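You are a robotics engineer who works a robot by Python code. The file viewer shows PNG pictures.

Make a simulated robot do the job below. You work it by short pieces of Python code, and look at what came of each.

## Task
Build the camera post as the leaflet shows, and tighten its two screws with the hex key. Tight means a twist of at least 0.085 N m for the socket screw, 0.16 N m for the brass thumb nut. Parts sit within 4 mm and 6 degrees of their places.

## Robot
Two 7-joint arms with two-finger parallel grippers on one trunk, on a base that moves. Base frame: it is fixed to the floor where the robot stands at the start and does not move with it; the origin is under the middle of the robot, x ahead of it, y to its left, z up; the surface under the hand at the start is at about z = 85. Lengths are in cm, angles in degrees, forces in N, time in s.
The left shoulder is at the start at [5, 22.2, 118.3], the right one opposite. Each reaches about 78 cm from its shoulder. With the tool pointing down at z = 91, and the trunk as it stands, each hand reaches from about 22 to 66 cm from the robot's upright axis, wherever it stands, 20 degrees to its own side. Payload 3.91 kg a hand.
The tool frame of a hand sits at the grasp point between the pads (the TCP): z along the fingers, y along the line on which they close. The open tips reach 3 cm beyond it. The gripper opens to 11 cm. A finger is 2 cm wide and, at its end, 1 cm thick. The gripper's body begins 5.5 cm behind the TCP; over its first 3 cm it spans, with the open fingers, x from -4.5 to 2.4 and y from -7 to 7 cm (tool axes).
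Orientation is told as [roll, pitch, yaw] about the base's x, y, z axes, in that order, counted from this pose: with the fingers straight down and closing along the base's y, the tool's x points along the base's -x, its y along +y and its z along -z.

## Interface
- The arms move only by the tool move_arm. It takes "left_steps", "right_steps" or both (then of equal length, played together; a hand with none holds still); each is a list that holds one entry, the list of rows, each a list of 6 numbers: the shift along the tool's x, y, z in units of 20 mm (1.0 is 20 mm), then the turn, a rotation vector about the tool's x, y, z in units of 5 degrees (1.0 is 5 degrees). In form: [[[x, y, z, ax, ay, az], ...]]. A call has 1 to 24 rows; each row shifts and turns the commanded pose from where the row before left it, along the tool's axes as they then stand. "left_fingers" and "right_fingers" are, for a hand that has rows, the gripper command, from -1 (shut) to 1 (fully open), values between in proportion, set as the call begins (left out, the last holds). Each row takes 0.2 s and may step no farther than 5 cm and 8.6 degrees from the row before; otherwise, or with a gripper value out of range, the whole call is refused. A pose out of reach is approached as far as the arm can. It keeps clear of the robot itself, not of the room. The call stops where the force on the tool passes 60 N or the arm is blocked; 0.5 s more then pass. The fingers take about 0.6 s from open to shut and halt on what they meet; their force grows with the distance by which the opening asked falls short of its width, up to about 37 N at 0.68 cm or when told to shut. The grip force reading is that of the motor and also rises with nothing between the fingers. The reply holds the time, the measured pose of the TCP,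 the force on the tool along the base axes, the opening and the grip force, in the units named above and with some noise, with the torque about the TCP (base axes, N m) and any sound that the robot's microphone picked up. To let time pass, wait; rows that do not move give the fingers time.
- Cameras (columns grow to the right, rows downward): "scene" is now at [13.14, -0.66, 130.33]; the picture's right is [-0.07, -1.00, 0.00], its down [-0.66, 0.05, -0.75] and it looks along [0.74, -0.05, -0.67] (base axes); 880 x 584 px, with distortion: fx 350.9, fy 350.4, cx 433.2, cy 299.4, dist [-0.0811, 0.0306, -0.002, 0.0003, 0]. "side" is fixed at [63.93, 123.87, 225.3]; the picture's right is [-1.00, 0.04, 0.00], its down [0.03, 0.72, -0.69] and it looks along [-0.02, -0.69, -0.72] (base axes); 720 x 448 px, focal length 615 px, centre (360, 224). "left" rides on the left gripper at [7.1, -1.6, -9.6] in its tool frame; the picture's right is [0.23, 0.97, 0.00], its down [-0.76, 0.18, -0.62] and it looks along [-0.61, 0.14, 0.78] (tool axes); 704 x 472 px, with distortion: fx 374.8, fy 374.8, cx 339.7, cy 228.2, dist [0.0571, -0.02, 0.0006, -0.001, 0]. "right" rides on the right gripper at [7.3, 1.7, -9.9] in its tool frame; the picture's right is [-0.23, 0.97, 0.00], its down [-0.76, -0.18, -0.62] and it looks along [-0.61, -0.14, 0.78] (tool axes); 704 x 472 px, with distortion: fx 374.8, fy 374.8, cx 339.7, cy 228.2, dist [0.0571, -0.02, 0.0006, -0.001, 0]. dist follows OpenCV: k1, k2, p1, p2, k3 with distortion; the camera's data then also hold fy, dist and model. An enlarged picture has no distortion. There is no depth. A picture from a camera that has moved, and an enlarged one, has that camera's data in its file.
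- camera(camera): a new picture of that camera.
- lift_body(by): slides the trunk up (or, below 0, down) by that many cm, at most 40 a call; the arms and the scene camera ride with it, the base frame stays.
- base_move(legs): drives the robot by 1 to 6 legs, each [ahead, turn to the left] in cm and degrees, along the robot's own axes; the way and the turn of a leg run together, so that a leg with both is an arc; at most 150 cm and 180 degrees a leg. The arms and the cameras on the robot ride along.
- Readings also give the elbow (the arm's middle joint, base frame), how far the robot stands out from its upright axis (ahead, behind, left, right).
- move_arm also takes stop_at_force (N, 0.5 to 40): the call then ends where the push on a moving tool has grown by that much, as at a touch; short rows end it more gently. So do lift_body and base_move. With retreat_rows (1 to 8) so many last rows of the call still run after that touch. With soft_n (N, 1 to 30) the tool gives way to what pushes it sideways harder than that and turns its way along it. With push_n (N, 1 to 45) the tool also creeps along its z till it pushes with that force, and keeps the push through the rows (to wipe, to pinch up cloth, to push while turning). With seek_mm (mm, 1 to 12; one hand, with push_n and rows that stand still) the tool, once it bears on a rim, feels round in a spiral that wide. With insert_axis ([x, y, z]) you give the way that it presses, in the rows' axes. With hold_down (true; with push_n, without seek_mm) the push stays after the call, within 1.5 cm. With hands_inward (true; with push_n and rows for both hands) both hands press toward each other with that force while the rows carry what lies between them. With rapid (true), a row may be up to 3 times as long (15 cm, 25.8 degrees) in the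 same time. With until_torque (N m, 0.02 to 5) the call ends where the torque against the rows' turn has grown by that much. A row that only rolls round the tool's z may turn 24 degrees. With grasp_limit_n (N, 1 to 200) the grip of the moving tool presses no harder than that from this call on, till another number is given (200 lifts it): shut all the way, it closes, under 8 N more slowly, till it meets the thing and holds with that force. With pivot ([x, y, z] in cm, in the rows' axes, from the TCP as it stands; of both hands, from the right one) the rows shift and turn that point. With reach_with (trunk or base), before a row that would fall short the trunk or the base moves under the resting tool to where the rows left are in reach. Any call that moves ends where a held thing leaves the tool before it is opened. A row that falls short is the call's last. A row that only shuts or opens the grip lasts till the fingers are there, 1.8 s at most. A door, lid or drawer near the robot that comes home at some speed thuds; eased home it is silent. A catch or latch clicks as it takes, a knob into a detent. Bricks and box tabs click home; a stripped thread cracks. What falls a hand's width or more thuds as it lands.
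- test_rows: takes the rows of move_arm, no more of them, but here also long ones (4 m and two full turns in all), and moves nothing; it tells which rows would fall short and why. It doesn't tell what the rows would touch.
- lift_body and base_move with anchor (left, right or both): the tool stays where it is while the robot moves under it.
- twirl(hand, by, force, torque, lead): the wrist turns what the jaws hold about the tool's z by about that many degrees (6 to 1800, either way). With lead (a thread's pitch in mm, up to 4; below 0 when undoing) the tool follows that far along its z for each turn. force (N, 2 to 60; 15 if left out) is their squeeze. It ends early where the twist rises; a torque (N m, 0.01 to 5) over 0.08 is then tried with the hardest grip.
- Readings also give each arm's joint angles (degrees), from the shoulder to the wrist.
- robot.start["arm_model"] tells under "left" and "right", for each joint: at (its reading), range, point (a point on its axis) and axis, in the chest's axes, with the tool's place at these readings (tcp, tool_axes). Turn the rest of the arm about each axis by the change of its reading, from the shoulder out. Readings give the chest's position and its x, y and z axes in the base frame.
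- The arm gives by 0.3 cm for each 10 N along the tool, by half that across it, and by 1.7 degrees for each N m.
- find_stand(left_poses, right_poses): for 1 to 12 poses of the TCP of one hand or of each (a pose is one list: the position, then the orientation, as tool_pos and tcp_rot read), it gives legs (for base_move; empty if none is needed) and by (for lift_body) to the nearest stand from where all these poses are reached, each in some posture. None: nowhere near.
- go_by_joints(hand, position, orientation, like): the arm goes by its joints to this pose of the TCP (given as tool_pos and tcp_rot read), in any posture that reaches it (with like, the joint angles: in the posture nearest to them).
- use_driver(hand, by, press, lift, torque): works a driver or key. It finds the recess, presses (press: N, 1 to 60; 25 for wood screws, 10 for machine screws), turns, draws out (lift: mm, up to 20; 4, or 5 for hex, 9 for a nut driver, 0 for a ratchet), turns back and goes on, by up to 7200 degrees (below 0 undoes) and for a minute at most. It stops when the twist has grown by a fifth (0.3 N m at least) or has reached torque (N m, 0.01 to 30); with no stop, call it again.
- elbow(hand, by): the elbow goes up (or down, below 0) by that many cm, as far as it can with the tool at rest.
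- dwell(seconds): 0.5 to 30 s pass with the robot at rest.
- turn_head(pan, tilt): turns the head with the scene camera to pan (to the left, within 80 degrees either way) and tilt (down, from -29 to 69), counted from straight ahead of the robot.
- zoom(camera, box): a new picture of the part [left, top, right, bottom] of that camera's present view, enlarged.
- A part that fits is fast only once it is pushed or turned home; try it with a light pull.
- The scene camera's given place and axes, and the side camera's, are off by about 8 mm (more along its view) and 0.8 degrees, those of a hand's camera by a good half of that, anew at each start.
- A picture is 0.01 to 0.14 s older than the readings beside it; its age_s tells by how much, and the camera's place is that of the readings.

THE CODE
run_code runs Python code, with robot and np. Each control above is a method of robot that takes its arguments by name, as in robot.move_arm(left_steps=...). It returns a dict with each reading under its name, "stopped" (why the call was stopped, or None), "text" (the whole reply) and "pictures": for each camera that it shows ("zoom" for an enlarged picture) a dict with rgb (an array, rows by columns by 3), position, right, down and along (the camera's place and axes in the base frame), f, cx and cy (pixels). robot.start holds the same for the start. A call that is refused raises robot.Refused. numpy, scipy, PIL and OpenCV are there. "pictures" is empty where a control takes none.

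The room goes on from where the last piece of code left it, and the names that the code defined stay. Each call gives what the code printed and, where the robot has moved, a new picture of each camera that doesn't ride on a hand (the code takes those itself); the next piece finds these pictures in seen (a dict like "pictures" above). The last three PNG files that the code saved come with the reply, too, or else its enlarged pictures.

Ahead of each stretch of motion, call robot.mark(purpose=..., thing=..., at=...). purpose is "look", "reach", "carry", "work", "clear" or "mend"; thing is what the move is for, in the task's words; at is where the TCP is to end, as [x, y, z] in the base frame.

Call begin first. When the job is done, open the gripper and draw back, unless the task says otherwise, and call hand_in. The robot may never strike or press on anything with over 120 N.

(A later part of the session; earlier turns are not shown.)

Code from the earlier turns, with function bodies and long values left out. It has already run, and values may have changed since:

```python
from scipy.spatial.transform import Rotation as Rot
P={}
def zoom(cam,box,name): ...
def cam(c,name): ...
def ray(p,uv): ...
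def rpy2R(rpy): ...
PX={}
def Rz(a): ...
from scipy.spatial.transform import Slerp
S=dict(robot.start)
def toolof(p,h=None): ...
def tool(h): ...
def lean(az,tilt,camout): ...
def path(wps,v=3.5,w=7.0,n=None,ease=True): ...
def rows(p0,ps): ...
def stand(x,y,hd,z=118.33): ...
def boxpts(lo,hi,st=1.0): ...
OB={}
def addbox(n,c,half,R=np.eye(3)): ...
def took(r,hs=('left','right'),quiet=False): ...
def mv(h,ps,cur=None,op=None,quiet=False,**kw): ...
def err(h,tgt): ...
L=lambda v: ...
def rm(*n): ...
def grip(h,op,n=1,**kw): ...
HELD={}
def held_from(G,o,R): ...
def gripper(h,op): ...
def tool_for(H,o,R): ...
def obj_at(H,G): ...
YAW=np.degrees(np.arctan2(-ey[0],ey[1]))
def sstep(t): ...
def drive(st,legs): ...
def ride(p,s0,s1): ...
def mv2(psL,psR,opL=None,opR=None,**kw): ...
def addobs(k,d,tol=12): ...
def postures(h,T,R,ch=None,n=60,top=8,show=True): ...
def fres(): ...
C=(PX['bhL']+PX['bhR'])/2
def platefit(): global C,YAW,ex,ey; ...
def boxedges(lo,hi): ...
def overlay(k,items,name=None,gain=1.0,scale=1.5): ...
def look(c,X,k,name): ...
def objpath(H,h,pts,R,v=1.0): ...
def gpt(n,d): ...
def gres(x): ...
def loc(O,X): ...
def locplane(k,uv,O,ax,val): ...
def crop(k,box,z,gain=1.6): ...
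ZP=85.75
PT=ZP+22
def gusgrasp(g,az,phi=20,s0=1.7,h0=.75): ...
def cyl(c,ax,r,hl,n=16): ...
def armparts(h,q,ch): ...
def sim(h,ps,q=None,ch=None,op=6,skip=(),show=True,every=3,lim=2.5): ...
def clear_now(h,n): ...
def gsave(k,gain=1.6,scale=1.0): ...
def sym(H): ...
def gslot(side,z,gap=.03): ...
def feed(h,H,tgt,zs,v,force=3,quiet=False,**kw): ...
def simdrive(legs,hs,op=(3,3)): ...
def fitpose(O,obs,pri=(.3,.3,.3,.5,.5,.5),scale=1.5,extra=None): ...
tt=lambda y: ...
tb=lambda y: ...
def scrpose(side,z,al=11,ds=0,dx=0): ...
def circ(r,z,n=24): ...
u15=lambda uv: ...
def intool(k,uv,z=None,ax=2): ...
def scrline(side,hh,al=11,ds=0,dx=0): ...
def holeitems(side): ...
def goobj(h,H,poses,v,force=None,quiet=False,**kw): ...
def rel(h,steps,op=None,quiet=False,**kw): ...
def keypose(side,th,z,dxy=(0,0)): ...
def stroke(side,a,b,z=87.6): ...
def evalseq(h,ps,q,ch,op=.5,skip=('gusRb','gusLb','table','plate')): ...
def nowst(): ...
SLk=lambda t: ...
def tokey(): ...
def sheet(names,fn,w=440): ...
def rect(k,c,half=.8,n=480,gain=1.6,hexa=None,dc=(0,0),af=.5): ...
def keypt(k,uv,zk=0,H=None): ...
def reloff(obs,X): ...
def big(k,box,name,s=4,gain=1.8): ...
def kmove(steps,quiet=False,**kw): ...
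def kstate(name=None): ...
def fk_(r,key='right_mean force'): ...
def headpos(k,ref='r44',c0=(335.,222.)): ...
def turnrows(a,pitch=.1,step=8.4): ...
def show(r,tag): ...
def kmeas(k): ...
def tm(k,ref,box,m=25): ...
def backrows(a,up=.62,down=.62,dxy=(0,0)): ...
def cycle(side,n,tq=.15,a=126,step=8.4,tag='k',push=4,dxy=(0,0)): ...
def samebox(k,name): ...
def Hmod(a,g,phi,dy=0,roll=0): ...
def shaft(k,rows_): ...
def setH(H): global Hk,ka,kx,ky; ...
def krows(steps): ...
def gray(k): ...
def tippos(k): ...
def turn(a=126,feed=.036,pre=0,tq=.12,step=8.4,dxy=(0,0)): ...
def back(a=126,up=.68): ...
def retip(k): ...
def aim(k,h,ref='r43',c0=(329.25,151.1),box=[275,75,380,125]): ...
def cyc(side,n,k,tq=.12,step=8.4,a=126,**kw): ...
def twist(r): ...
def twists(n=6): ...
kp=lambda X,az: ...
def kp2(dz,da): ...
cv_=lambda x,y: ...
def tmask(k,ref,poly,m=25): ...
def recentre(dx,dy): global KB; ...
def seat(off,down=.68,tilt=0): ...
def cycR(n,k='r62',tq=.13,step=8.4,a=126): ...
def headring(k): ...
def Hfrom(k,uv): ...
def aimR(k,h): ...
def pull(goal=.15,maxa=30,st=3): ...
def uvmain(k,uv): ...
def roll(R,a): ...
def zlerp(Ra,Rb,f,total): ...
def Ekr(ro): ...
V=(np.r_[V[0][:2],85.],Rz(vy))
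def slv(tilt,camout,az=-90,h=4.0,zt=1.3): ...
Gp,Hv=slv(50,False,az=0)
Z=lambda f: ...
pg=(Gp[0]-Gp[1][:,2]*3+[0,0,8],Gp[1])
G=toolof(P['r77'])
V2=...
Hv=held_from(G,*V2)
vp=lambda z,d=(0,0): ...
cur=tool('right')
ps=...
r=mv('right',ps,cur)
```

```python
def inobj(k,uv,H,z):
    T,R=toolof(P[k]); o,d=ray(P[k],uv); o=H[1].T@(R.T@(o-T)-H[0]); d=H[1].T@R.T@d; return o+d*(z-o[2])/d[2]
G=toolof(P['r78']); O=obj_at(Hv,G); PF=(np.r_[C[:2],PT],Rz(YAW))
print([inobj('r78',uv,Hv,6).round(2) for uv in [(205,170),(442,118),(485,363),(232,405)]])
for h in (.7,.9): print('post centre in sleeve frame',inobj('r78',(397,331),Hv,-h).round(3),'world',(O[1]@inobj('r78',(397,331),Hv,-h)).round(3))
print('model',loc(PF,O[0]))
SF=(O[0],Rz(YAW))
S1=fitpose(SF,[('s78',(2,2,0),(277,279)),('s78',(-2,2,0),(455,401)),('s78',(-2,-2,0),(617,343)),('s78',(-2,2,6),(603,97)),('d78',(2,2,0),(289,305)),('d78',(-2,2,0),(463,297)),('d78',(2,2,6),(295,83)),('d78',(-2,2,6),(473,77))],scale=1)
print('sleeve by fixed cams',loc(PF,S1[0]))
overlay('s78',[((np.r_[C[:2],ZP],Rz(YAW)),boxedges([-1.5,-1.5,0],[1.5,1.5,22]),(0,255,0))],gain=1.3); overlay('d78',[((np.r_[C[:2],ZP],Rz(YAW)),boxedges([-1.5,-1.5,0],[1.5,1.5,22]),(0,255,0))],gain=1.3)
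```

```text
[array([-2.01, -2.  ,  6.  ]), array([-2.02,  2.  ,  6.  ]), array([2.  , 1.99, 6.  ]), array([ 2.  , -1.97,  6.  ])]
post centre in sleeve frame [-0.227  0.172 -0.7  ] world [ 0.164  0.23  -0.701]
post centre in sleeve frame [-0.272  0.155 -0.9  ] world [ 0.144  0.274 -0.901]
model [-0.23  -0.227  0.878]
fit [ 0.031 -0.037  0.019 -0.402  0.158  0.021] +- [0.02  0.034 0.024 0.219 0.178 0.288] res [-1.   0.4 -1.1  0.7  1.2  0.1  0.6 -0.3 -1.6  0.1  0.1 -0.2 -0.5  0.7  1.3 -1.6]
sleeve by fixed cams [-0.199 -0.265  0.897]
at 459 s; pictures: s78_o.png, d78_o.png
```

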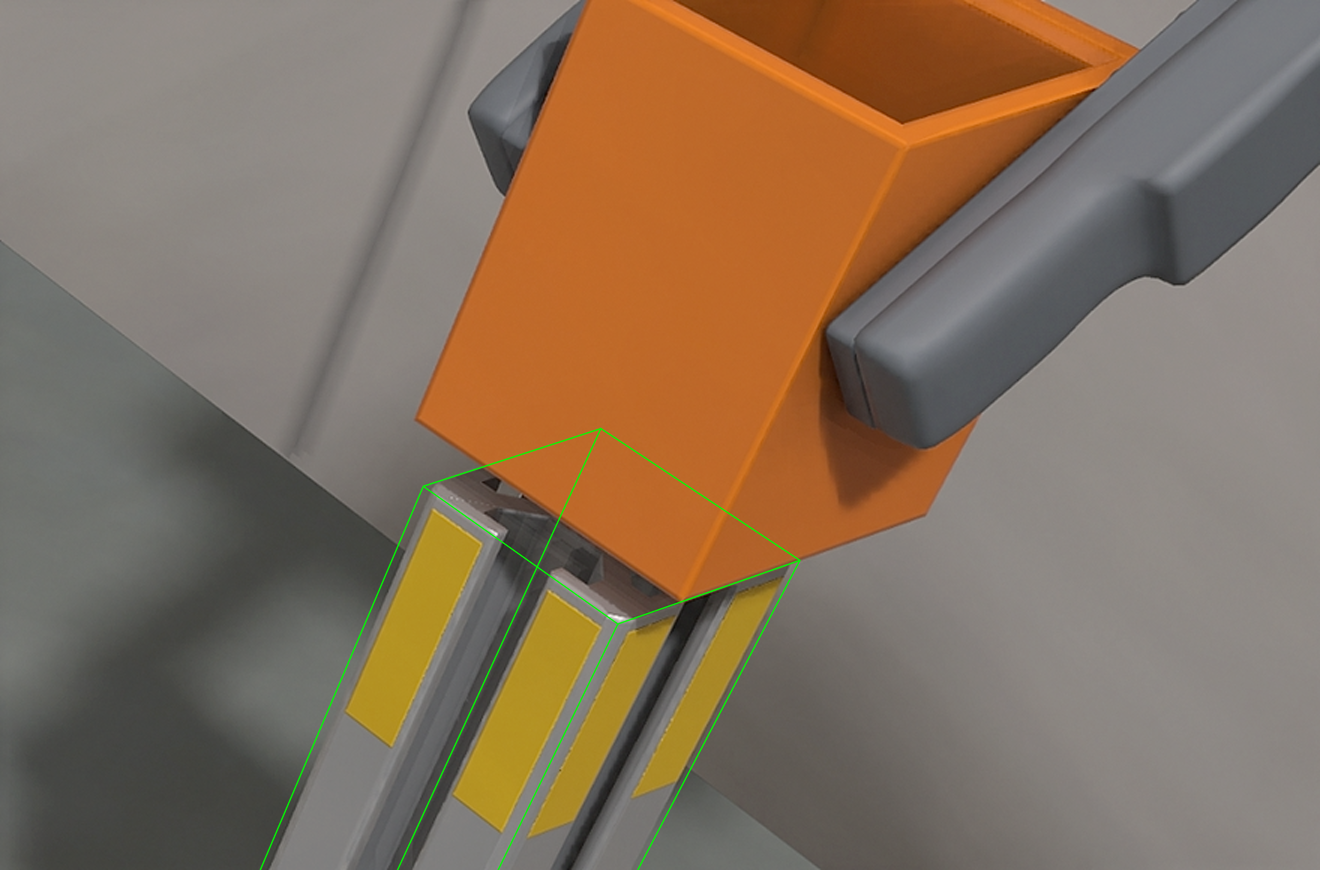

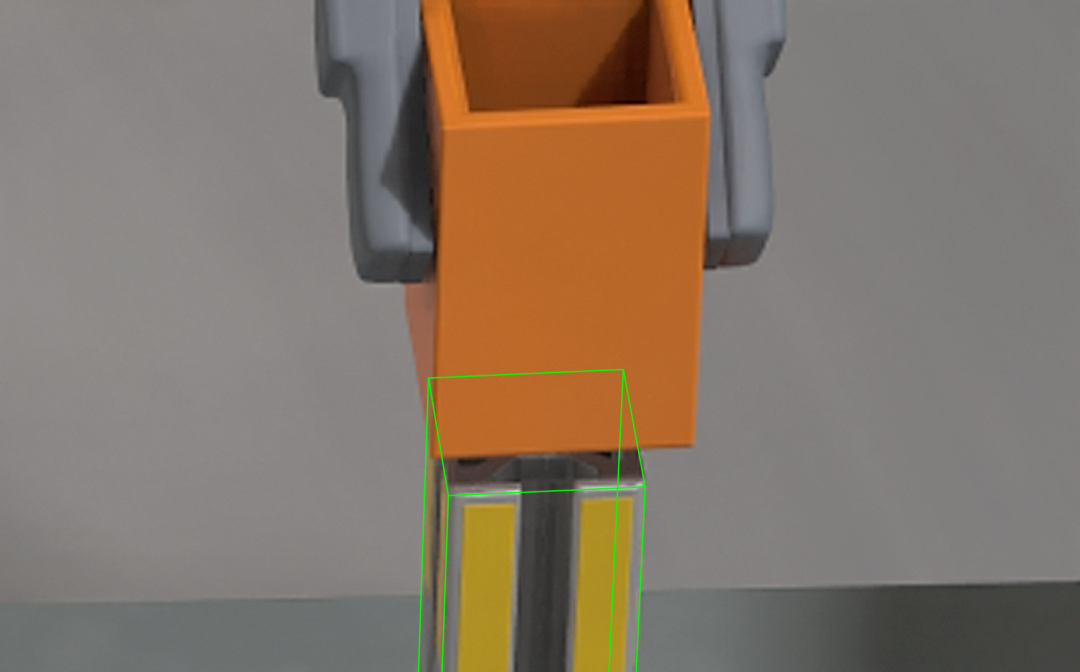

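```python
def wrel(h,steps,R=None,**kw):
    "world-frame shifts (cm) and optional world rotation vectors (deg), applied as relative rows"
    R=R if R is not None else rpy2R(S[h+'_tcp_rot'])
    return rel(h,[np.r_[R.T@np.array(s[:3],float),R.T@np.array(s[3:6] if len(s)>3 else [0,0,0],float)] for s in steps],**kw)
r=wrel('right',[[.17,.25,-.35],[0,0,-.3]])
zoom('right',[190,60,490,290],'r79'); d=tm('r79','r78',[378,312,416,348],30); print(d)
O=obj_at(Hv,toolof(P['r79'])); print(loc(PF,O[0]), 'post rel. sleeve',(O[1]@inobj('r79',(397+d[0],331+d[1]),Hv,-.25)).round(3))
look('side',np.r_[C[:2],109.5],14,'d79')
```

```text
right pos [47.98, -38.29, 112.77] F [0.2, 0.2, 0.2] M [-0.02, -0.01, 0.05] open 3.95 grip 37.2 q [122.2, 108.9, -105.9, 96.6, -46.9, 103.2, -80.1] elb [20.72, -50.12, 117.89]
t 459.6 stopped None chest [13.26, 0.35, 122.36] {"right joints allow a turn about the tool's z of": [260.0, -100.0], 'stops so far': 1}
(4.5, -0.75, 0.69)
[-0.14   0.094  0.328] post rel. sleeve [ 0.316  0.134 -0.251]
at 460 s; pictures: scene, side, r79.png, d79.png
```

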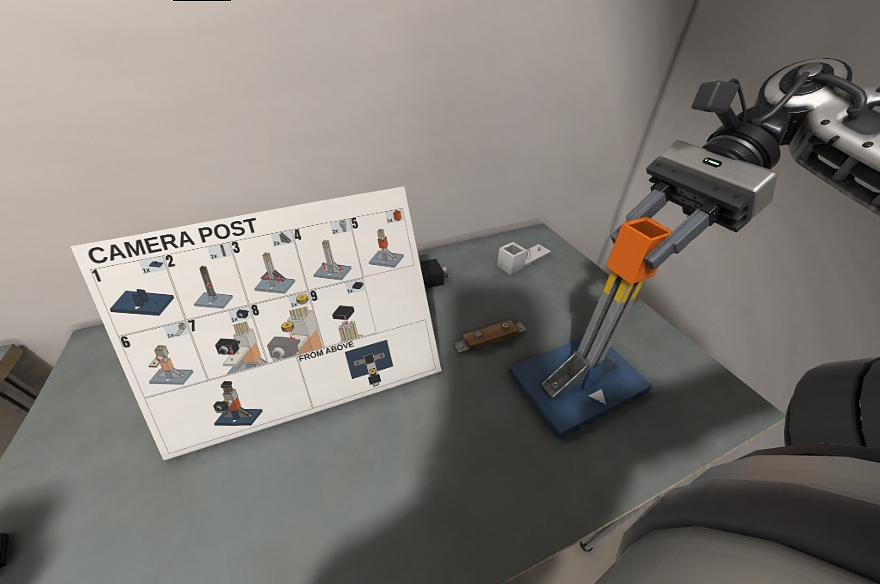

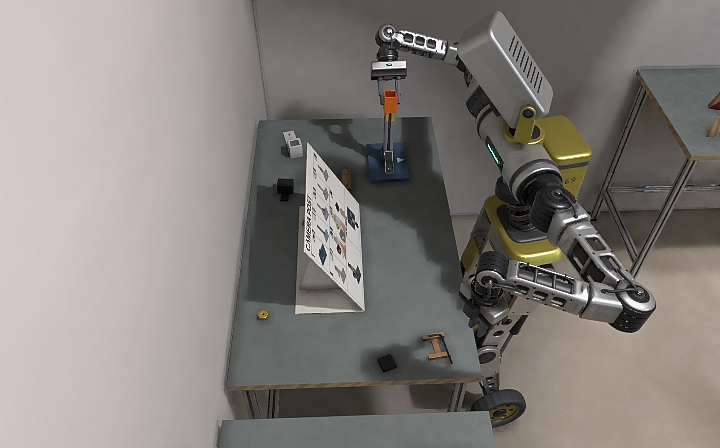

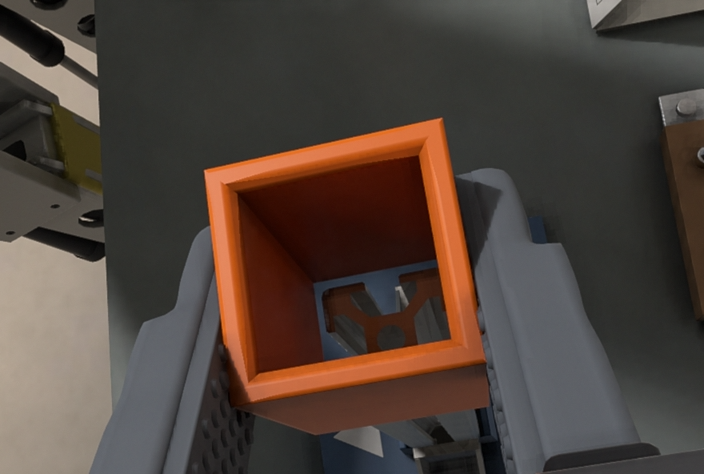

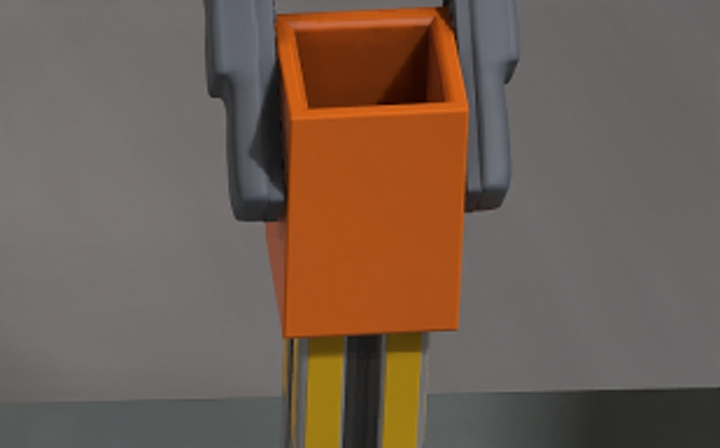

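```python
d=O[1]@inobj('r79',(391,337),Hv,-.2); print(d.round(3))
dx=(d[0]+.09)/2; dy=d[1]*.8
r=wrel('right',[[dx,dy,-.08]]+[[0,0,-.15]]*4+[[0,0,-.3]]*3,stop_at_force=4)
zoom('right',[190,60,490,290],'r80'); print(loc(PF,obj_at(Hv,toolof(P['r80']))[0]))
```

```text
[ 0.055 -0.002 -0.2  ]
right pos [48.07, -38.23, 111.37] F [-1.2, -0.1, -0.2] M [0.0, 0.06, 0.02] open 3.95 grip 36.7 q [121.0, 109.2, -108.0, 96.6, -47.5, 101.2, -82.7] elb [20.57, -50.13, 117.58]
t 461.6 stopped None chest [13.25, 0.35, 122.36] {"right joints allow a turn about the tool's z of": [260.0, -100.0], 'stops so far': 1}
[ 0.141  0.032 -1.387]
at 462 s; pictures: scene, side, r80.png
```

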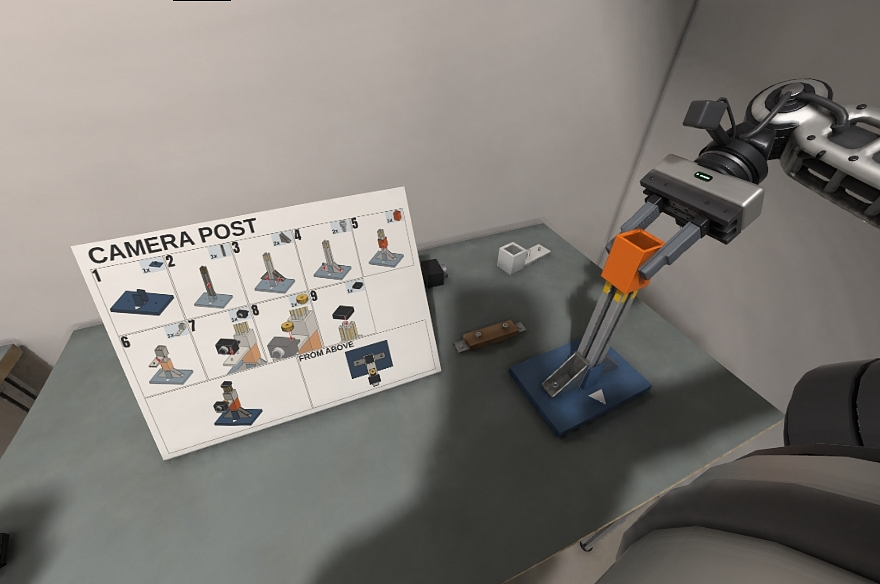

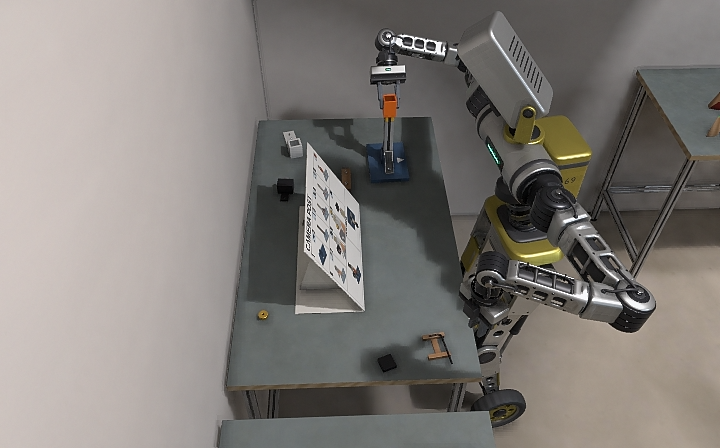

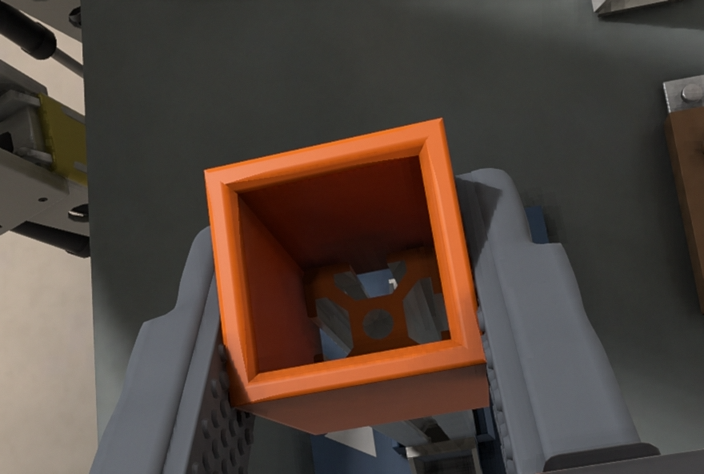

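```python
r=wrel('right',[[-.04,0,-.8]]+[[0,0,-.8]]*16+[[0,0,-.25],[0,0,-.2]]+[[0,0,-.12]]*5,stop_at_force=5)
O=obj_at(Hv,tool('right')); print(loc((np.r_[C[:2],0],Rz(YAW)),O[0]))
look('scene',np.r_[C[:2],96],5,'s81'); look('side',np.r_[C[:2],97],8,'d81')
```

```text
right pos [47.99, -38.34, 97.2] F [-0.2, 0.1, 1.2] M [0.04, -0.02, 0.04] open 3.95 grip 37.3 q [109.2, 105.7, -127.2, 91.3, -45.2, 81.1, -106.5] elb [21.21, -49.96, 118.66]
t 469.1 stopped stopped in row 24 (right hand): the force on the tool changed by as much as was asked; the commanded pose now lies on the row's line, as far along as the tool got chest [13.23, 0.49, 122.02] {"right joints allow a turn about the tool's z of": [290.0, -70.0], 'stops so far': 1, 'stopped in row 24 (right hand)': "the force on the tool changed by as much as was asked; the commanded pose now lies on the row's line, as far along as the tool got"}
[ 0.007 -0.19  92.292]
at 469 s; pictures: scene, side, s81.png, d81.png
```

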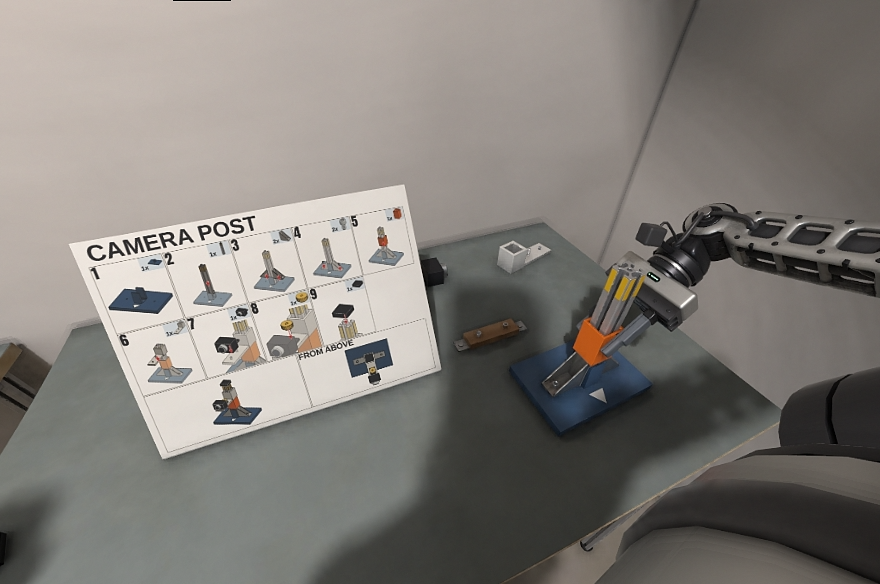

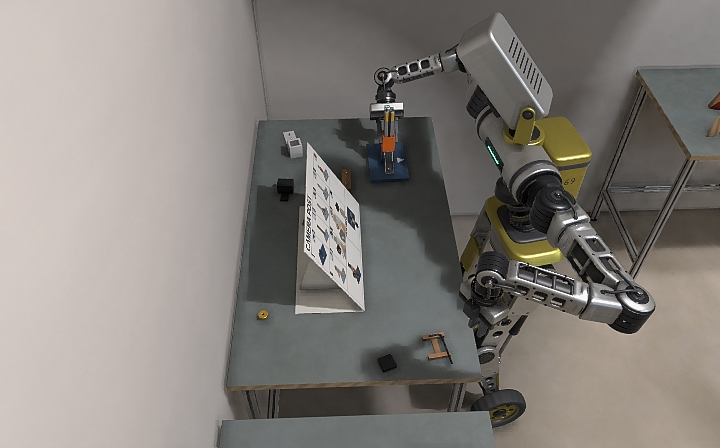

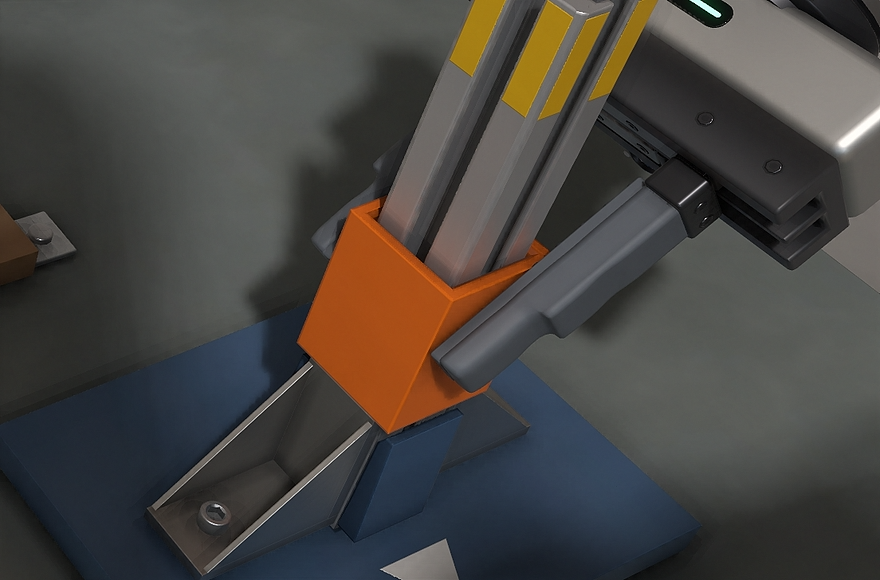

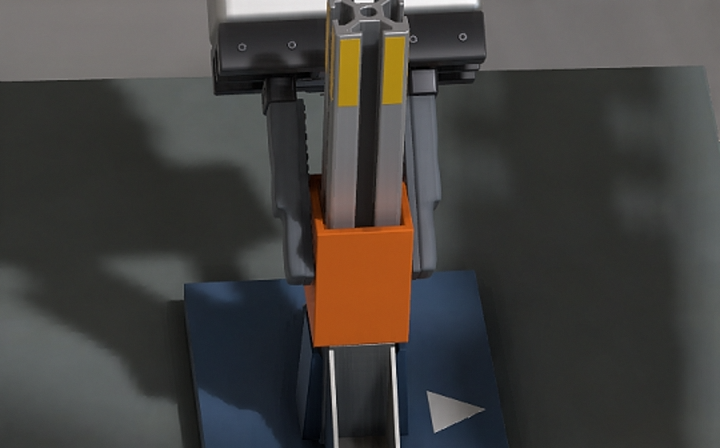

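```python
print({k:PX[k].round(2).tolist() for k in PX if k[0] in 'cm' or 'nut' in k})
for n in ['car','shelf','camp']: print(n,OB[n][0].round(2),OB[n][1],np.degrees(np.arctan2(OB[n][2][1,0],OB[n][2][0,0])))
look('scene',np.array([80.7,-47.5,87.5]),11,'s82'); look('side',np.array([80.7,-47.5,87.5]),14,'d82'); look('side',np.array([82.3,-25.,87]),16,'d82m')
```

```text
{'cFL': [77.19, -42.58, 89.97], 'cFR': [78.17, -46.76, 89.98], 'cBR': [82.46, -45.72, 89.97], 'cBL': [81.43, -41.51, 89.96], 'cFLb': [77.18, -42.58, 85.05], 'cBLb': [81.39, -41.53, 85.05], 'cs1': [80.9, -56.37, 85.76], 'cs2': [84.68, -55.4, 85.76], 'cstud': [81.24, -49.89, 87.59], 'cpin': [82.26, -53.78, 86.53], 'mFL': [79.92, -23.46, 88.54], 'mFR': [79.71, -27.21, 88.54], 'mBR': [84.78, -27.56, 88.54], 'mBL': [84.99, -24.02, 88.54], 'mFLb': [79.93, -23.69, 85.06], 'cap1': [50.98, 42.19, 85.05], 'cap2': [52.29, 38.68, 85.05]}
car [ 80.2  -44.07  87.21] [2.2 2.2 2.5] 13.600000000000001
shelf [ 81.9  -51.    85.96] [2.   5.2  1.25] 13.600000000000001
camp [ 82.6  -25.5   86.51] [2.5 2.8 1.8] 0.0
at 469 s; pictures: s82.png, d82.png, d82m.png
```

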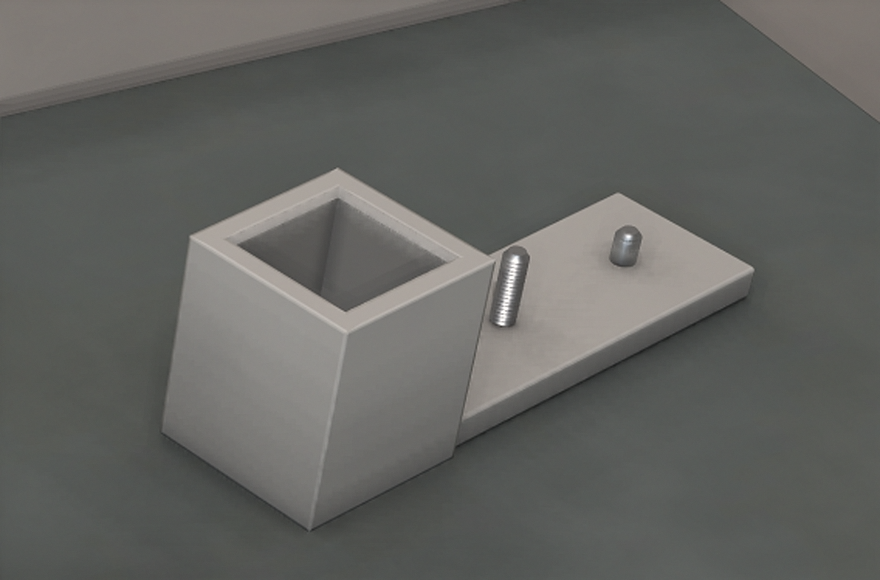

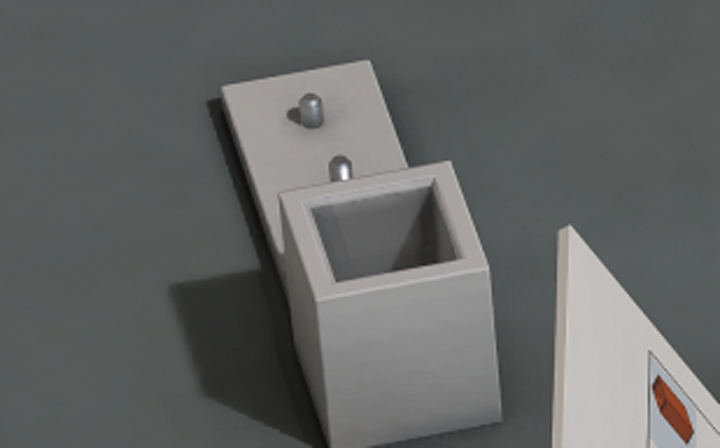

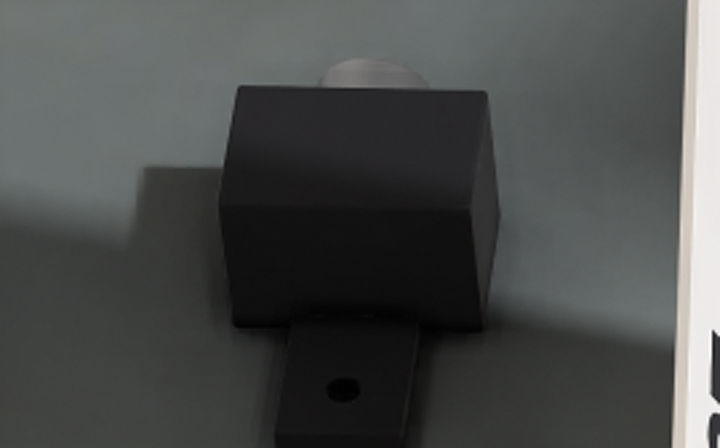

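```python
A0=(np.array([79.8,-44.14,85.]),Rz(-76.4))
# extra: half width, height, shelf length, shelf half width, shelf top, stud x, stud top, pin x, pin top
obsA=[('s82',lambda e:[-e[0],e[0],e[1]],(190,236)),('s82',lambda e:[e[0],e[0],e[1]],(338,168)),('s82',lambda e:[e[0],-e[0],e[1]],(496,262)),('s82',lambda e:[-e[0],-e[0],e[1]],(346,333)),
('s82',lambda e:[-e[0],e[0],0],(162,432)),('s82',lambda e:[-e[0],-e[0],0],(310,530)),('s82',lambda e:[e[0],-e[0],0],(453,457)),('s82',lambda e:[e[2],e[3],e[4]],(619,193)),('s82',lambda e:[e[2],-e[3],e[4]],(754,267)),('s82',lambda e:[e[2],-e[3],0],(748,296)),
('s82',lambda e:[e[5],0,e[4]],(504,320)),('s82',lambda e:[e[5],0,e[6]],(517,250)),('s82',lambda e:[e[7],0,e[4]],(623,259)),('s82',lambda e:[e[7],0,e[8]],(629,229)),
('d82',lambda e:[e[0],e[0],e[1]],(279,193)),('d82',lambda e:[e[0],-e[0],e[1]],(451,160)),('d82',lambda e:[-e[0],-e[0],e[1]],(489,267)),('d82',lambda e:[-e[0],e[0],e[1]],(318,300)),('d82',lambda e:[-e[0],-e[0],0],(502,421)),
('d82',lambda e:[e[2],e[3],e[4]],(222,87)),('d82',lambda e:[e[2],-e[3],e[4]],(371,60)),('d82',lambda e:[e[5],0,e[6]],(340,159)),('d82',lambda e:[e[7],0,e[8]],(310,97)),('d82',lambda e:[e[7],0,e[4]],(313,121))]
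A=fitpose(A0,obsA,pri=(.4,.4,.05,.1,.1,2),scale=1,extra=(np.array([2.2,5,12.1,2,.7,5.95,2.6,9.95,1.5]),.3))
ay=np.degrees(np.arctan2(A[1][1,0],A[1][0,0])); print(A[0],ay); A=(np.r_[A[0][:2],85],Rz(ay))
```

```text
fit [-0.003 -0.002  0.031 -0.005 -0.016  0.736  2.182  4.953 12.122  1.962  0.766  6.     2.584  9.991  1.578] +- [0.023 0.014 0.022 0.088 0.089 0.095 0.009 0.025 0.039 0.018 0.03  0.043 0.042 0.043 0.043] res [ 1.   0.1  0.4  0.7 -0.7 -1.8  1.  -0.6 -0.4 -0.4 -0.   0.4  0.2 -0.6 -1.  -1.3  0.6  0.5 -1.1  0.1 -1.  -0.2  1.3 -0.2  0.2  1.   1.6  0.3  0.2 -0.2 -0.5
  1.2  0.6  0.9 -1.9  0.4  1.2  1.   0.1 -0.7 -1.2 -0.5  0.3  0.5  0.7  0.1  0.3  1.  -0.1 -0.2  0.1 -0.2  0.3  0.2 -0.1  0.2  0.4]
[ 79.797 -44.138  85.031] -75.6638388964929
at 469 s; pictures: none, as the robot has not moved
```

```python
import copy
addbox('sleeve',np.r_[C[:2],95.1],[2,2,3],YAW) if False else None
OB['sleeve']=(np.r_[C[:2],95.1],np.array([2,2,3.]),Rz(YAW))
OB['car']=(A[0]+[0,0,2.5],np.array([2.2,2.2,2.5]),A[1]); OB['shelf']=(A[0]+A[1]@[7.15,0,.38],np.array([4.95,2,.38]),A[1]); OB['stud']=(A[0]+A[1]@[6,0,1.3],np.array([.32,.32,1.3]),A[1])
HELD['right']=None
cur=tool('right'); st0=nowst(); legQ=[[5.7,-10]]; stQ=drive(st0,legQ); print(st0,stQ); chQ=stand(*stQ,122.5)
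def cargrasp(tilt):
    R=lean(ay-90,tilt,False); Gc=(A[0]+[0,0,3.7]-R[:,2]*2.0,R); return Gc,held_from(Gc,*A)
Gc,Hc=cargrasp(20); print(Gc)
ret=(cur[0]+[1,-8,8],Rz(-12)@cur[1]@Rot.from_rotvec([0,np.radians(-12),0]).as_matrix())
psR=path([cur,(cur[0]-cur[1][:,2]*4,cur[1]),ret],v=3,w=7); q=sim('right',psR,op=6.5,every=2,lim=3)
simdrive(legQ,{'right':(ret,q),'left':(tool('left'),S['left_joint angles'])},op=(6.5,2))
retQ=ride(ret,st0,stQ); pgc=(Gc[0]-Gc[1][:,2]*5,Gc[1]); sl=Slerp([0,1],Rot.from_matrix([retQ[1],Gc[1]]))
ps=path([retQ,(np.array([62,-51,105.]),sl(.55).as_matrix()),(pgc[0]+[-2.5,-.8,3],Gc[1]),pgc,Gc],v=4,w=7); qc=sim('right',ps,q,chQ,op=6.5,every=2,lim=6)
```

```text
[13.23   0.49  10.142] [18.9    1.     0.142]
(array([ 79.135, -44.307,  90.579]), array([[ 0.91 ,  0.248,  0.331],
       [ 0.233, -0.969,  0.085],
       [ 0.342,  0.   , -0.94 ]]))
0 [ 48.  -39.6  98. ] [ 109.  106. -125.   89.  -46.   84. -107.] elb [ 21. -50. 119.] err 0.00
2 [ 48.2 -43.3 101.3] [ 110.  108. -116.   86.  -50.   91. -101.] elb [ 20. -50. 119.] err 0.00
4 [ 48.8 -46.1 104.5] [ 109.  110. -106.   87.  -57.   94.  -92.] elb [ 19. -50. 119.] err 0.00
5 [ 49.  -46.7 105.2] [ 109.  110. -104.   87.  -59.   94.  -90.] elb [ 19. -50. 119.] err 0.00
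close: {('fing', 'sleeve'): (1.23, 1), ('fing', 'post'): (1.68, 1)} joint margin (21, 6, 4)
end [18.9    1.     0.142] {}
0 [ 47.6 -51.6 105.2] [ 109.  108. -105.   87.  -59.   91.  -87.] elb [ 17. -50. 120.] err 0.00
2 [ 54.1 -51.5 105.2] [ 108.  100. -107.   84.  -61.   81.  -72.] elb [ 21. -51. 121.] err 0.00
4 [ 60.5 -51.1 105. ] [ 107.   90. -108.   80.  -65.   73.  -56.] elb [ 26. -51. 122.] err 0.00
6 [ 67.  -49.5 103.7] [ 104.   78. -111.   75.  -69.   65.  -39.] elb [ 32. -50. 124.] err 0.00
8 [ 73.1 -46.3  99.8] [  99.   64. -114.   67.  -72.   56.  -20.] elb [ 39. -47. 124.] err 0.00
10 [ 77.9 -44.6  94.5] [  89.   51. -114.   50.  -67.   52.  -21.] elb [ 44. -43. 121.] err 0.00
12 [ 79.1 -44.3  90.6] [  82.   44. -111.   39.  -63.   50.  -27.] elb [ 46. -41. 118.] err 0.00
close: {('fing', 'car'): (1.03, 11), ('fing', 'shelf'): (1.66, 12), ('fing', 'stud'): (1.43, 12), ('fore', 'post'): (4.63, 12), ('elbow', 'post'): (4.6, 12), ('fing', 'table'): (2.42, 12), ('upper', 'post'): (5.59, 12), ('body', 'car'): (5.53, 12)} joint margin (24, 6, 0)
at 469 s; pictures: none, as the robot has not moved
```

```python
robot.mark(purpose='clear',thing='orange sleeve',at=L(ret[0]))
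r=mv('right',[cur]+psR,cur,op=6.5)
look('side',np.r_[C[:2],97],8,'d83')
robot.mark(purpose='reach',thing='grey carriage',at=L(Gc[0]))
r=took(robot.base_move(legs=legQ),['right']); print(nowst())
cur=tool('right'); sl=Slerp([0,1],Rot.from_matrix([cur[1],Gc[1]])); pgc=(Gc[0]-Gc[1][:,2]*5.5,Gc[1])
ps=path([cur,(np.array([62,-51,105.]),sl(.55).as_matrix()),(pgc[0]+[-2.5,-.8,3],Gc[1]),pgc],v=4,w=7); q=sim('right',ps+[Gc],op=6.5,every=4,lim=6)
if not r['stopped']:
    r=mv('right',ps,cur); print(err('right',pgc),clear_now('right','post'))
    cam('right','r83'); Ecar=boxedges([-2.19,-2.19,0],[2.19,2.19,5])+boxedges([2.19,-1.98,0],[12.1,1.98,.75])+[(np.array([6,0,.75]),np.array([6,0,2.6])),(np.array([10,0,.75]),np.array([10,0,1.58]))]
    overlay('r83',[(A,Ecar,(255,0,0))],gain=1.2)
```

```text
right pos [48.91, -46.37, 105.05] F [0.7, -0.8, 0.5] M [0.02, -0.01, 0.0] open 6.54 grip 0.1 q [106.8, 110.2, -103.2, 87.8, -57.9, 93.0, -89.7] elb [19.46, -50.04, 119.2]
t 471.4 stopped None chest [13.24, 0.47, 122.02] {"right joints allow a turn about the tool's z of": [270.0, -80.0], 'stops so far': 1}
right pos [46.02, -51.45, 105.19] F [0.2, -0.1, -0.2] M [-0.01, -0.01, -0.03] open 6.54 grip 0.1 q [108.1, 110.2, -103.7, 87.7, -58.3, 93.6, -89.4] elb [16.09, -50.0, 118.66]
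t 472.8 stopped None chest [18.79, 0.85, 121.83] {'stops so far': 1}
[18.79   0.85   0.103]
0 [ 47.7 -51.5 105. ] [ 108.  108. -104.   87.  -59.   91.  -86.] elb [ 17. -50. 119.] err 0.00
4 [ 61.4 -51.  105. ] [ 106.   88. -107.   79.  -66.   73.  -53.] elb [ 27. -51. 122.] err 0.00
8 [ 74.6 -45.7  98.9] [  97.   60. -113.   64.  -74.   57.  -15.] elb [ 40. -46. 123.] err 0.00
11 [ 79.1 -44.3  90.6] [  82.   45. -110.   40.  -65.   51.  -26.] elb [ 46. -41. 118.] err 0.00
close: {('fing', 'car'): (1.05, 11), ('fing', 'stud'): (1.43, 11), ('fore', 'post'): (4.34, 11), ('upper', 'post'): (5.21, 11), ('elbow', 'post'): (4.29, 11), ('body', 'car'): (5.53, 11), ('fing', 'table'): (2.42, 11), ('fing', 'shelf'): (1.66, 11)} joint margin (24, 6, 0)
right pos [77.45, -44.85, 95.87] F [1.0, 0.1, -1.0] M [-0.02, 0.02, 0.02] open 6.54 grip 0.0 q [92.2, 51.9, -116.4, 52.8, -66.1, 52.5, -19.7] elb [43.7, -43.79, 122.61]
t 475.4 stopped None chest [18.85, 0.99, 122.42] {"right joints allow a turn about the tool's z of": [200.0, -150.0], 'stops so far': 1}
(array([-0.03, -0.03,  0.14]), array([0.29, 0.09, 0.05])) 8.790065273478206
at 475 s; pictures: scene, side, d83.png, r83_o.png
```

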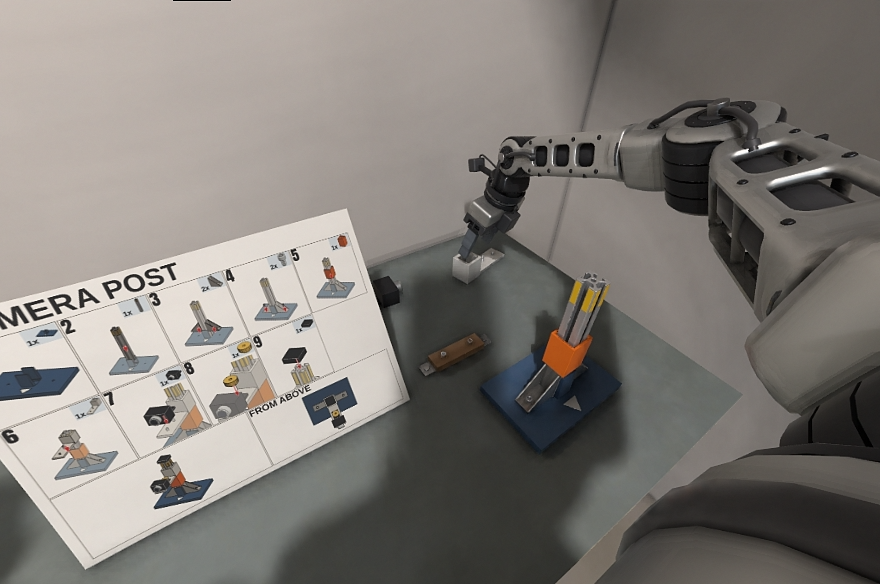

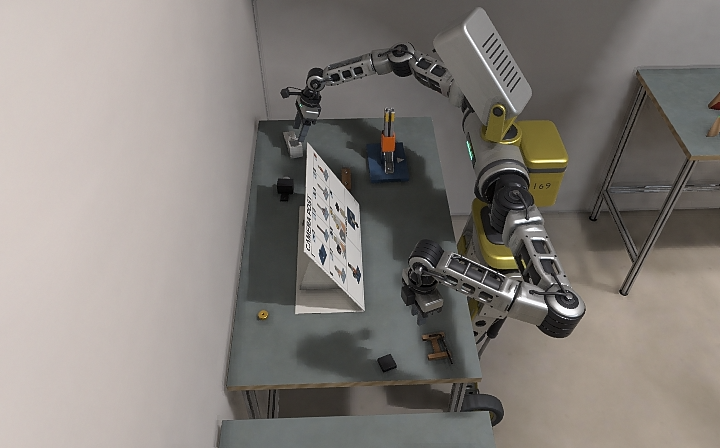

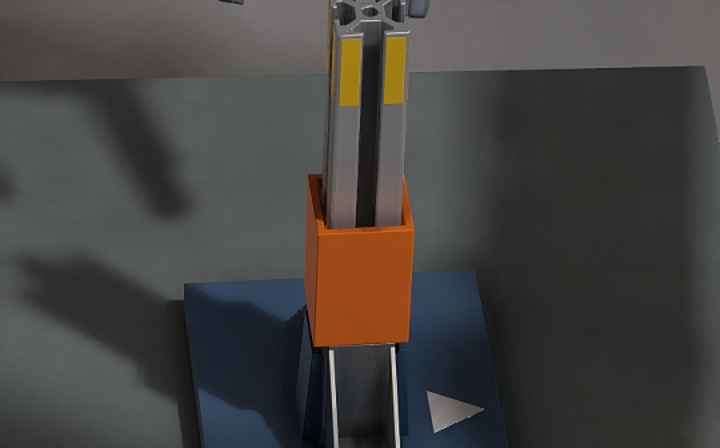

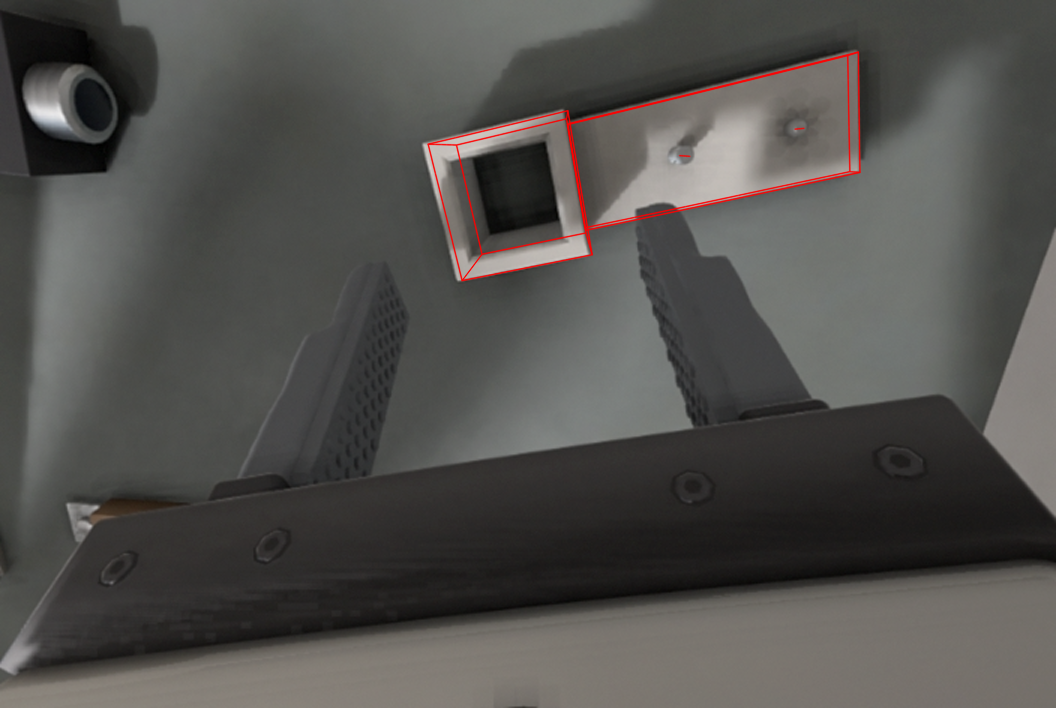

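```python
zoom('right',[0,0,150,130],'r83m')
cur=tool('right'); r=mv('right',path([cur,Gc],v=2,w=5),cur); print(err('right',Gc),clear_now('right','post'))
r=grip('right',0,2)
zoom('right',[200,50,620,330],'r84'); overlay('r84',[(A,Ecar,(255,0,0))],gain=1.2)
```

```text
right pos [79.25, -44.56, 90.55] F [-0.6, 0.3, 0.1] M [-0.01, -0.02, -0.03] open 6.54 grip 0.0 q [81.8, 43.5, -112.6, 38.1, -61.5, 49.7, -27.0] elb [46.95, -40.35, 118.42]
t 476.7 stopped None chest [18.85, 0.98, 122.42] {"right joints allow a turn about the tool's z of": [210.0, -140.0], 'stops so far': 1}
(array([ 0.09, -0.31, -0.03]), array([-0.27,  0.02,  0.09])) 4.509484677146517
right pos [79.25, -44.56, 90.56] F [0.2, -0.3, 0.8] M [-0.04, 0.02, -0.01] open 4.32 grip 36.9 q [81.8, 43.5, -112.5, 38.1, -61.4, 49.8, -27.0] elb [46.95, -40.35, 118.42]
t 477.7 stopped None chest [18.85, 0.99, 122.42] {'left_mean force': [0.11, -0.04, -0.03], 'right_mean force': [0.26, 0.03, -0.14], "right joints allow a turn about the tool's z of": [210.0, -140.0], 'stops so far': 1}
at 478 s; pictures: scene, side, r83m.png, r84_o.png
```

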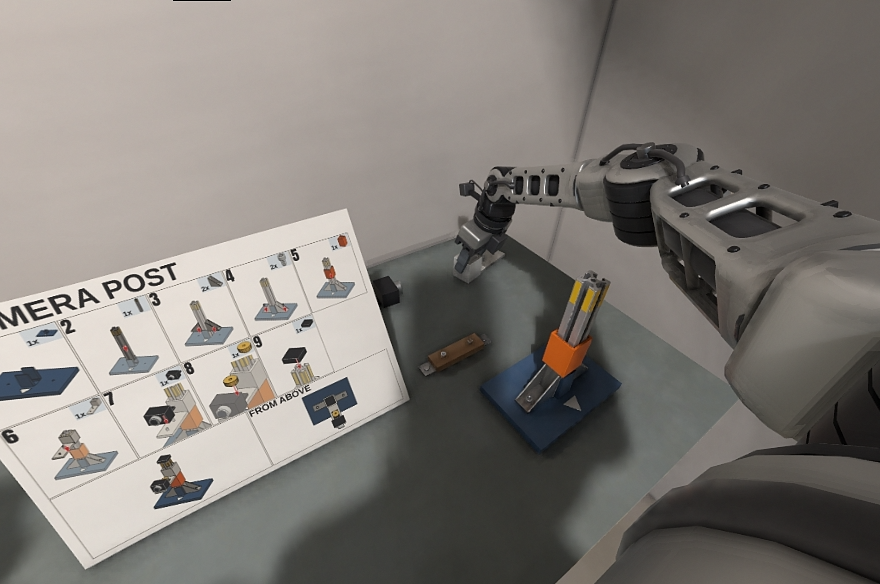

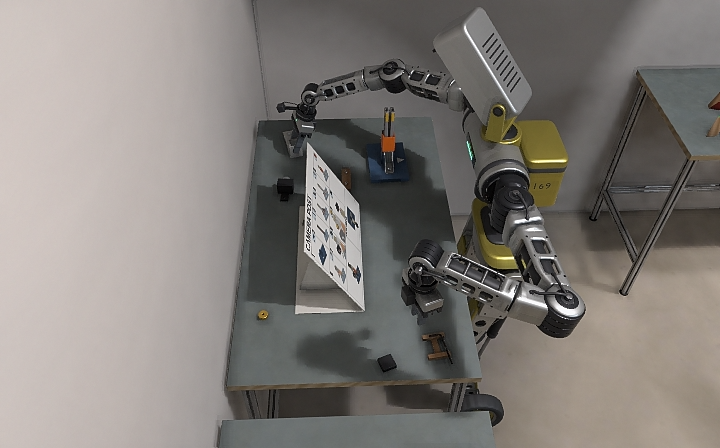

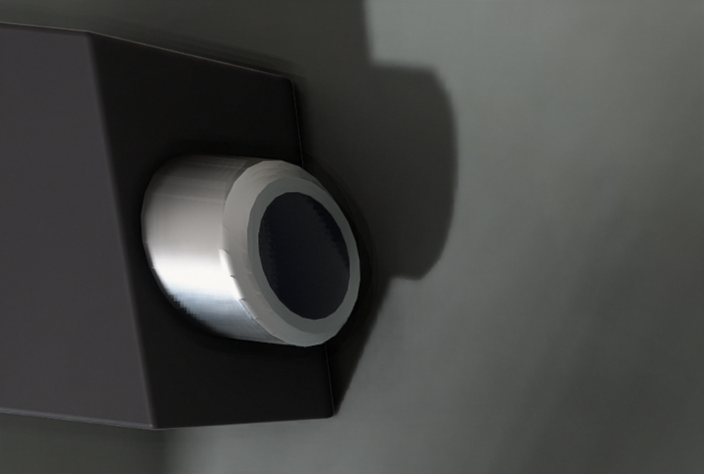

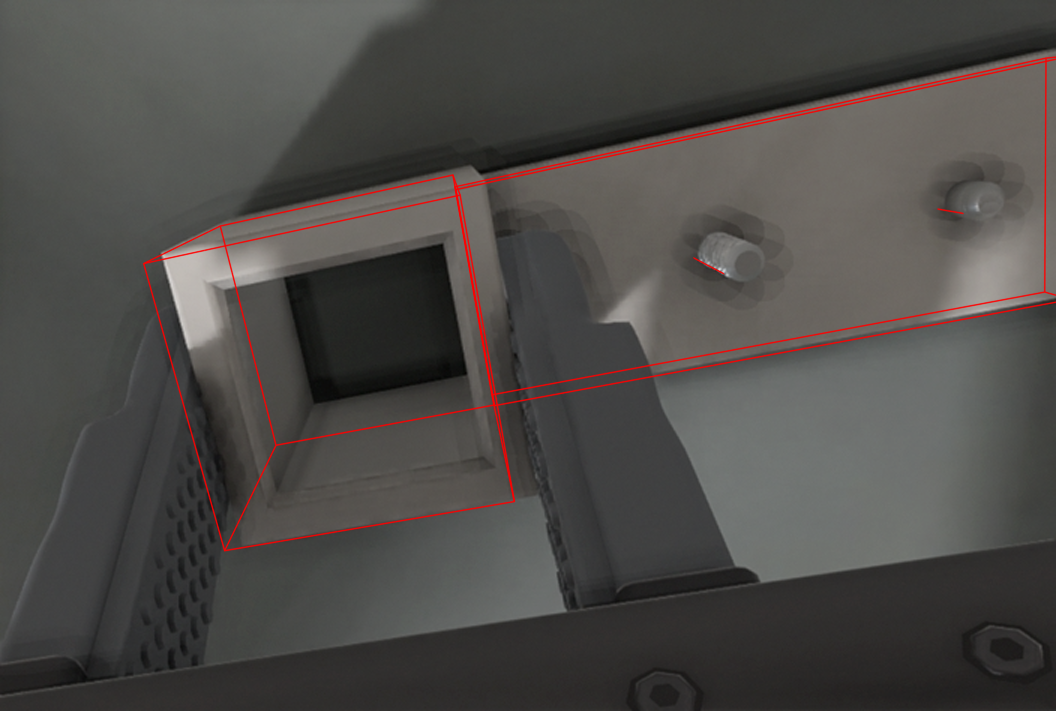

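```python
G=toolof(P['r84'])
obsC=[((-2.19,2.19,5),(162,253)),((2.19,2.19,5),(485,186)),((2.19,-2.19,5),(537,495)),((-2.19,-2.19,5),(243,543)),((2.19,2.19,0),(472,166)),((6,0,2.6),(748,263)),((10,0,1.58),(988,202))]
A2=fitpose((A[0]+A[1][:,0]*.3,A[1]),[('r84',X,uv) for X,uv in obsC],pri=(.3,.3,.2,.3,.3,1))
Hc=held_from(G,*A2); print(Hc)
carpts=np.vstack([boxpts([-2.2,-2.2,0],[2.2,2.2,5],1.),boxpts([2.2,-2,0],[12.1,2,.75],1.)])
HELD['right']=carpts@Hc[1].T+Hc[0]
cp=lambda z,d=(0,0),da=0:tool_for(Hc,np.r_[C[:2]+d,z],Rz(YAW+180+da))
cur=tool('right')
ps=path([cur,(cur[0]+[-.3,0,2.5],cur[1]),tool_for(Hc,np.array([72,-44,99.]),Rz(ay-20)),tool_for(Hc,np.array([60,-41.5,109.]),Rz(ay-62)),cp(110.3,(2.5,-.6),10),cp(108.6)],v=3.5,w=7)
q=sim('right',ps,op=4.4,every=3,skip=('car','shelf','stud','table'),lim=5)
q=sim('right',path([cp(108.6),cp(98.1)]),q,op=4.4,every=3,skip=('car','shelf','stud','table'),lim=5)
print(robot.test_rows(right_steps=[rows(cur,ps)[:24]])['text'])
```

```text
fit [ 0.043  0.084  0.078  0.09  -0.077  0.068] +- [0.017 0.025 0.05  0.263 0.224 0.181] res [ 0.9  0.4 -0.5 -1.7  0.1 -0.6  0.4  0.8 -1.  -0.2 -0.6  0.8  0.5  0.7]
(array([-1.16 , -0.004,  5.409]), array([[-0.001,  0.941,  0.339],
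       [ 1.   ,  0.   ,  0.002],
       [ 0.002,  0.339, -0.941]]))
0 [ 79.1 -44.6  92.3] [  85.   45. -113.   41.  -63.   51.  -26.] elb [ 46. -41. 120.] err 0.00
3 [ 73.9 -44.2 101.5] [ 108.   61. -124.   73.  -79.   56.    9.] elb [ 40. -46. 126.] err 0.00
6 [ 67.8 -43.3 108.3] [ 124.   71. -126.   94.  -92.   71.   40.] elb [ 34. -49. 128.] err 0.00
9 [ 62.  -41.7 113.4] [ 134.   76. -123.  107.  -96.   89.   67.] elb [ 31. -50. 128.] err 0.00
12 [ 55.8 -39.5 115.2] [ 140.   79. -123.  119.  -94.  103.   94.] elb [ 29. -50. 127.] err 0.00
15 [ 49.6 -37.2 115.6] [ 150.   81. -129.  129.  -87.  113.  123.] elb [ 28. -50. 127.] err 0.00
17 [ 47.9 -36.8 114.1] [ 154.   82. -134.  133.  -86.  113.  133.] elb [ 28. -50. 127.] err 0.00
close: {('held', 'post'): (0.85, 17), ('fing', 'post'): (3.24, 17)} joint margin (2, 6, 15)
0 [ 47.9 -36.8 112.6] [ 152.   83. -135.  134.  -88.  112.  133.] elb [ 28. -51. 126.] err 0.00
3 [ 47.9 -36.8 104.6] [ 134.   86. -135.  136. -102.  102.  136.] elb [ 27. -51. 124.] err 0.00
4 [ 47.9 -36.8 103.6] [ 130.   86. -134.  136. -104.  100.  137.] elb [ 27. -51. 124.] err 0.00
close: {('fing', 'post'): (0.64, 3), ('held', 'post'): (-1.06, 4), ('body', 'post'): (1.34, 4), ('held', 'sleeve'): (0.0, 4), ('block', 'post'): (3.76, 4), ('fing', 'sleeve'): (2.32, 4)} joint margin (3, 6, 0)
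every row is in reach
at 478 s; pictures: scene, side
```

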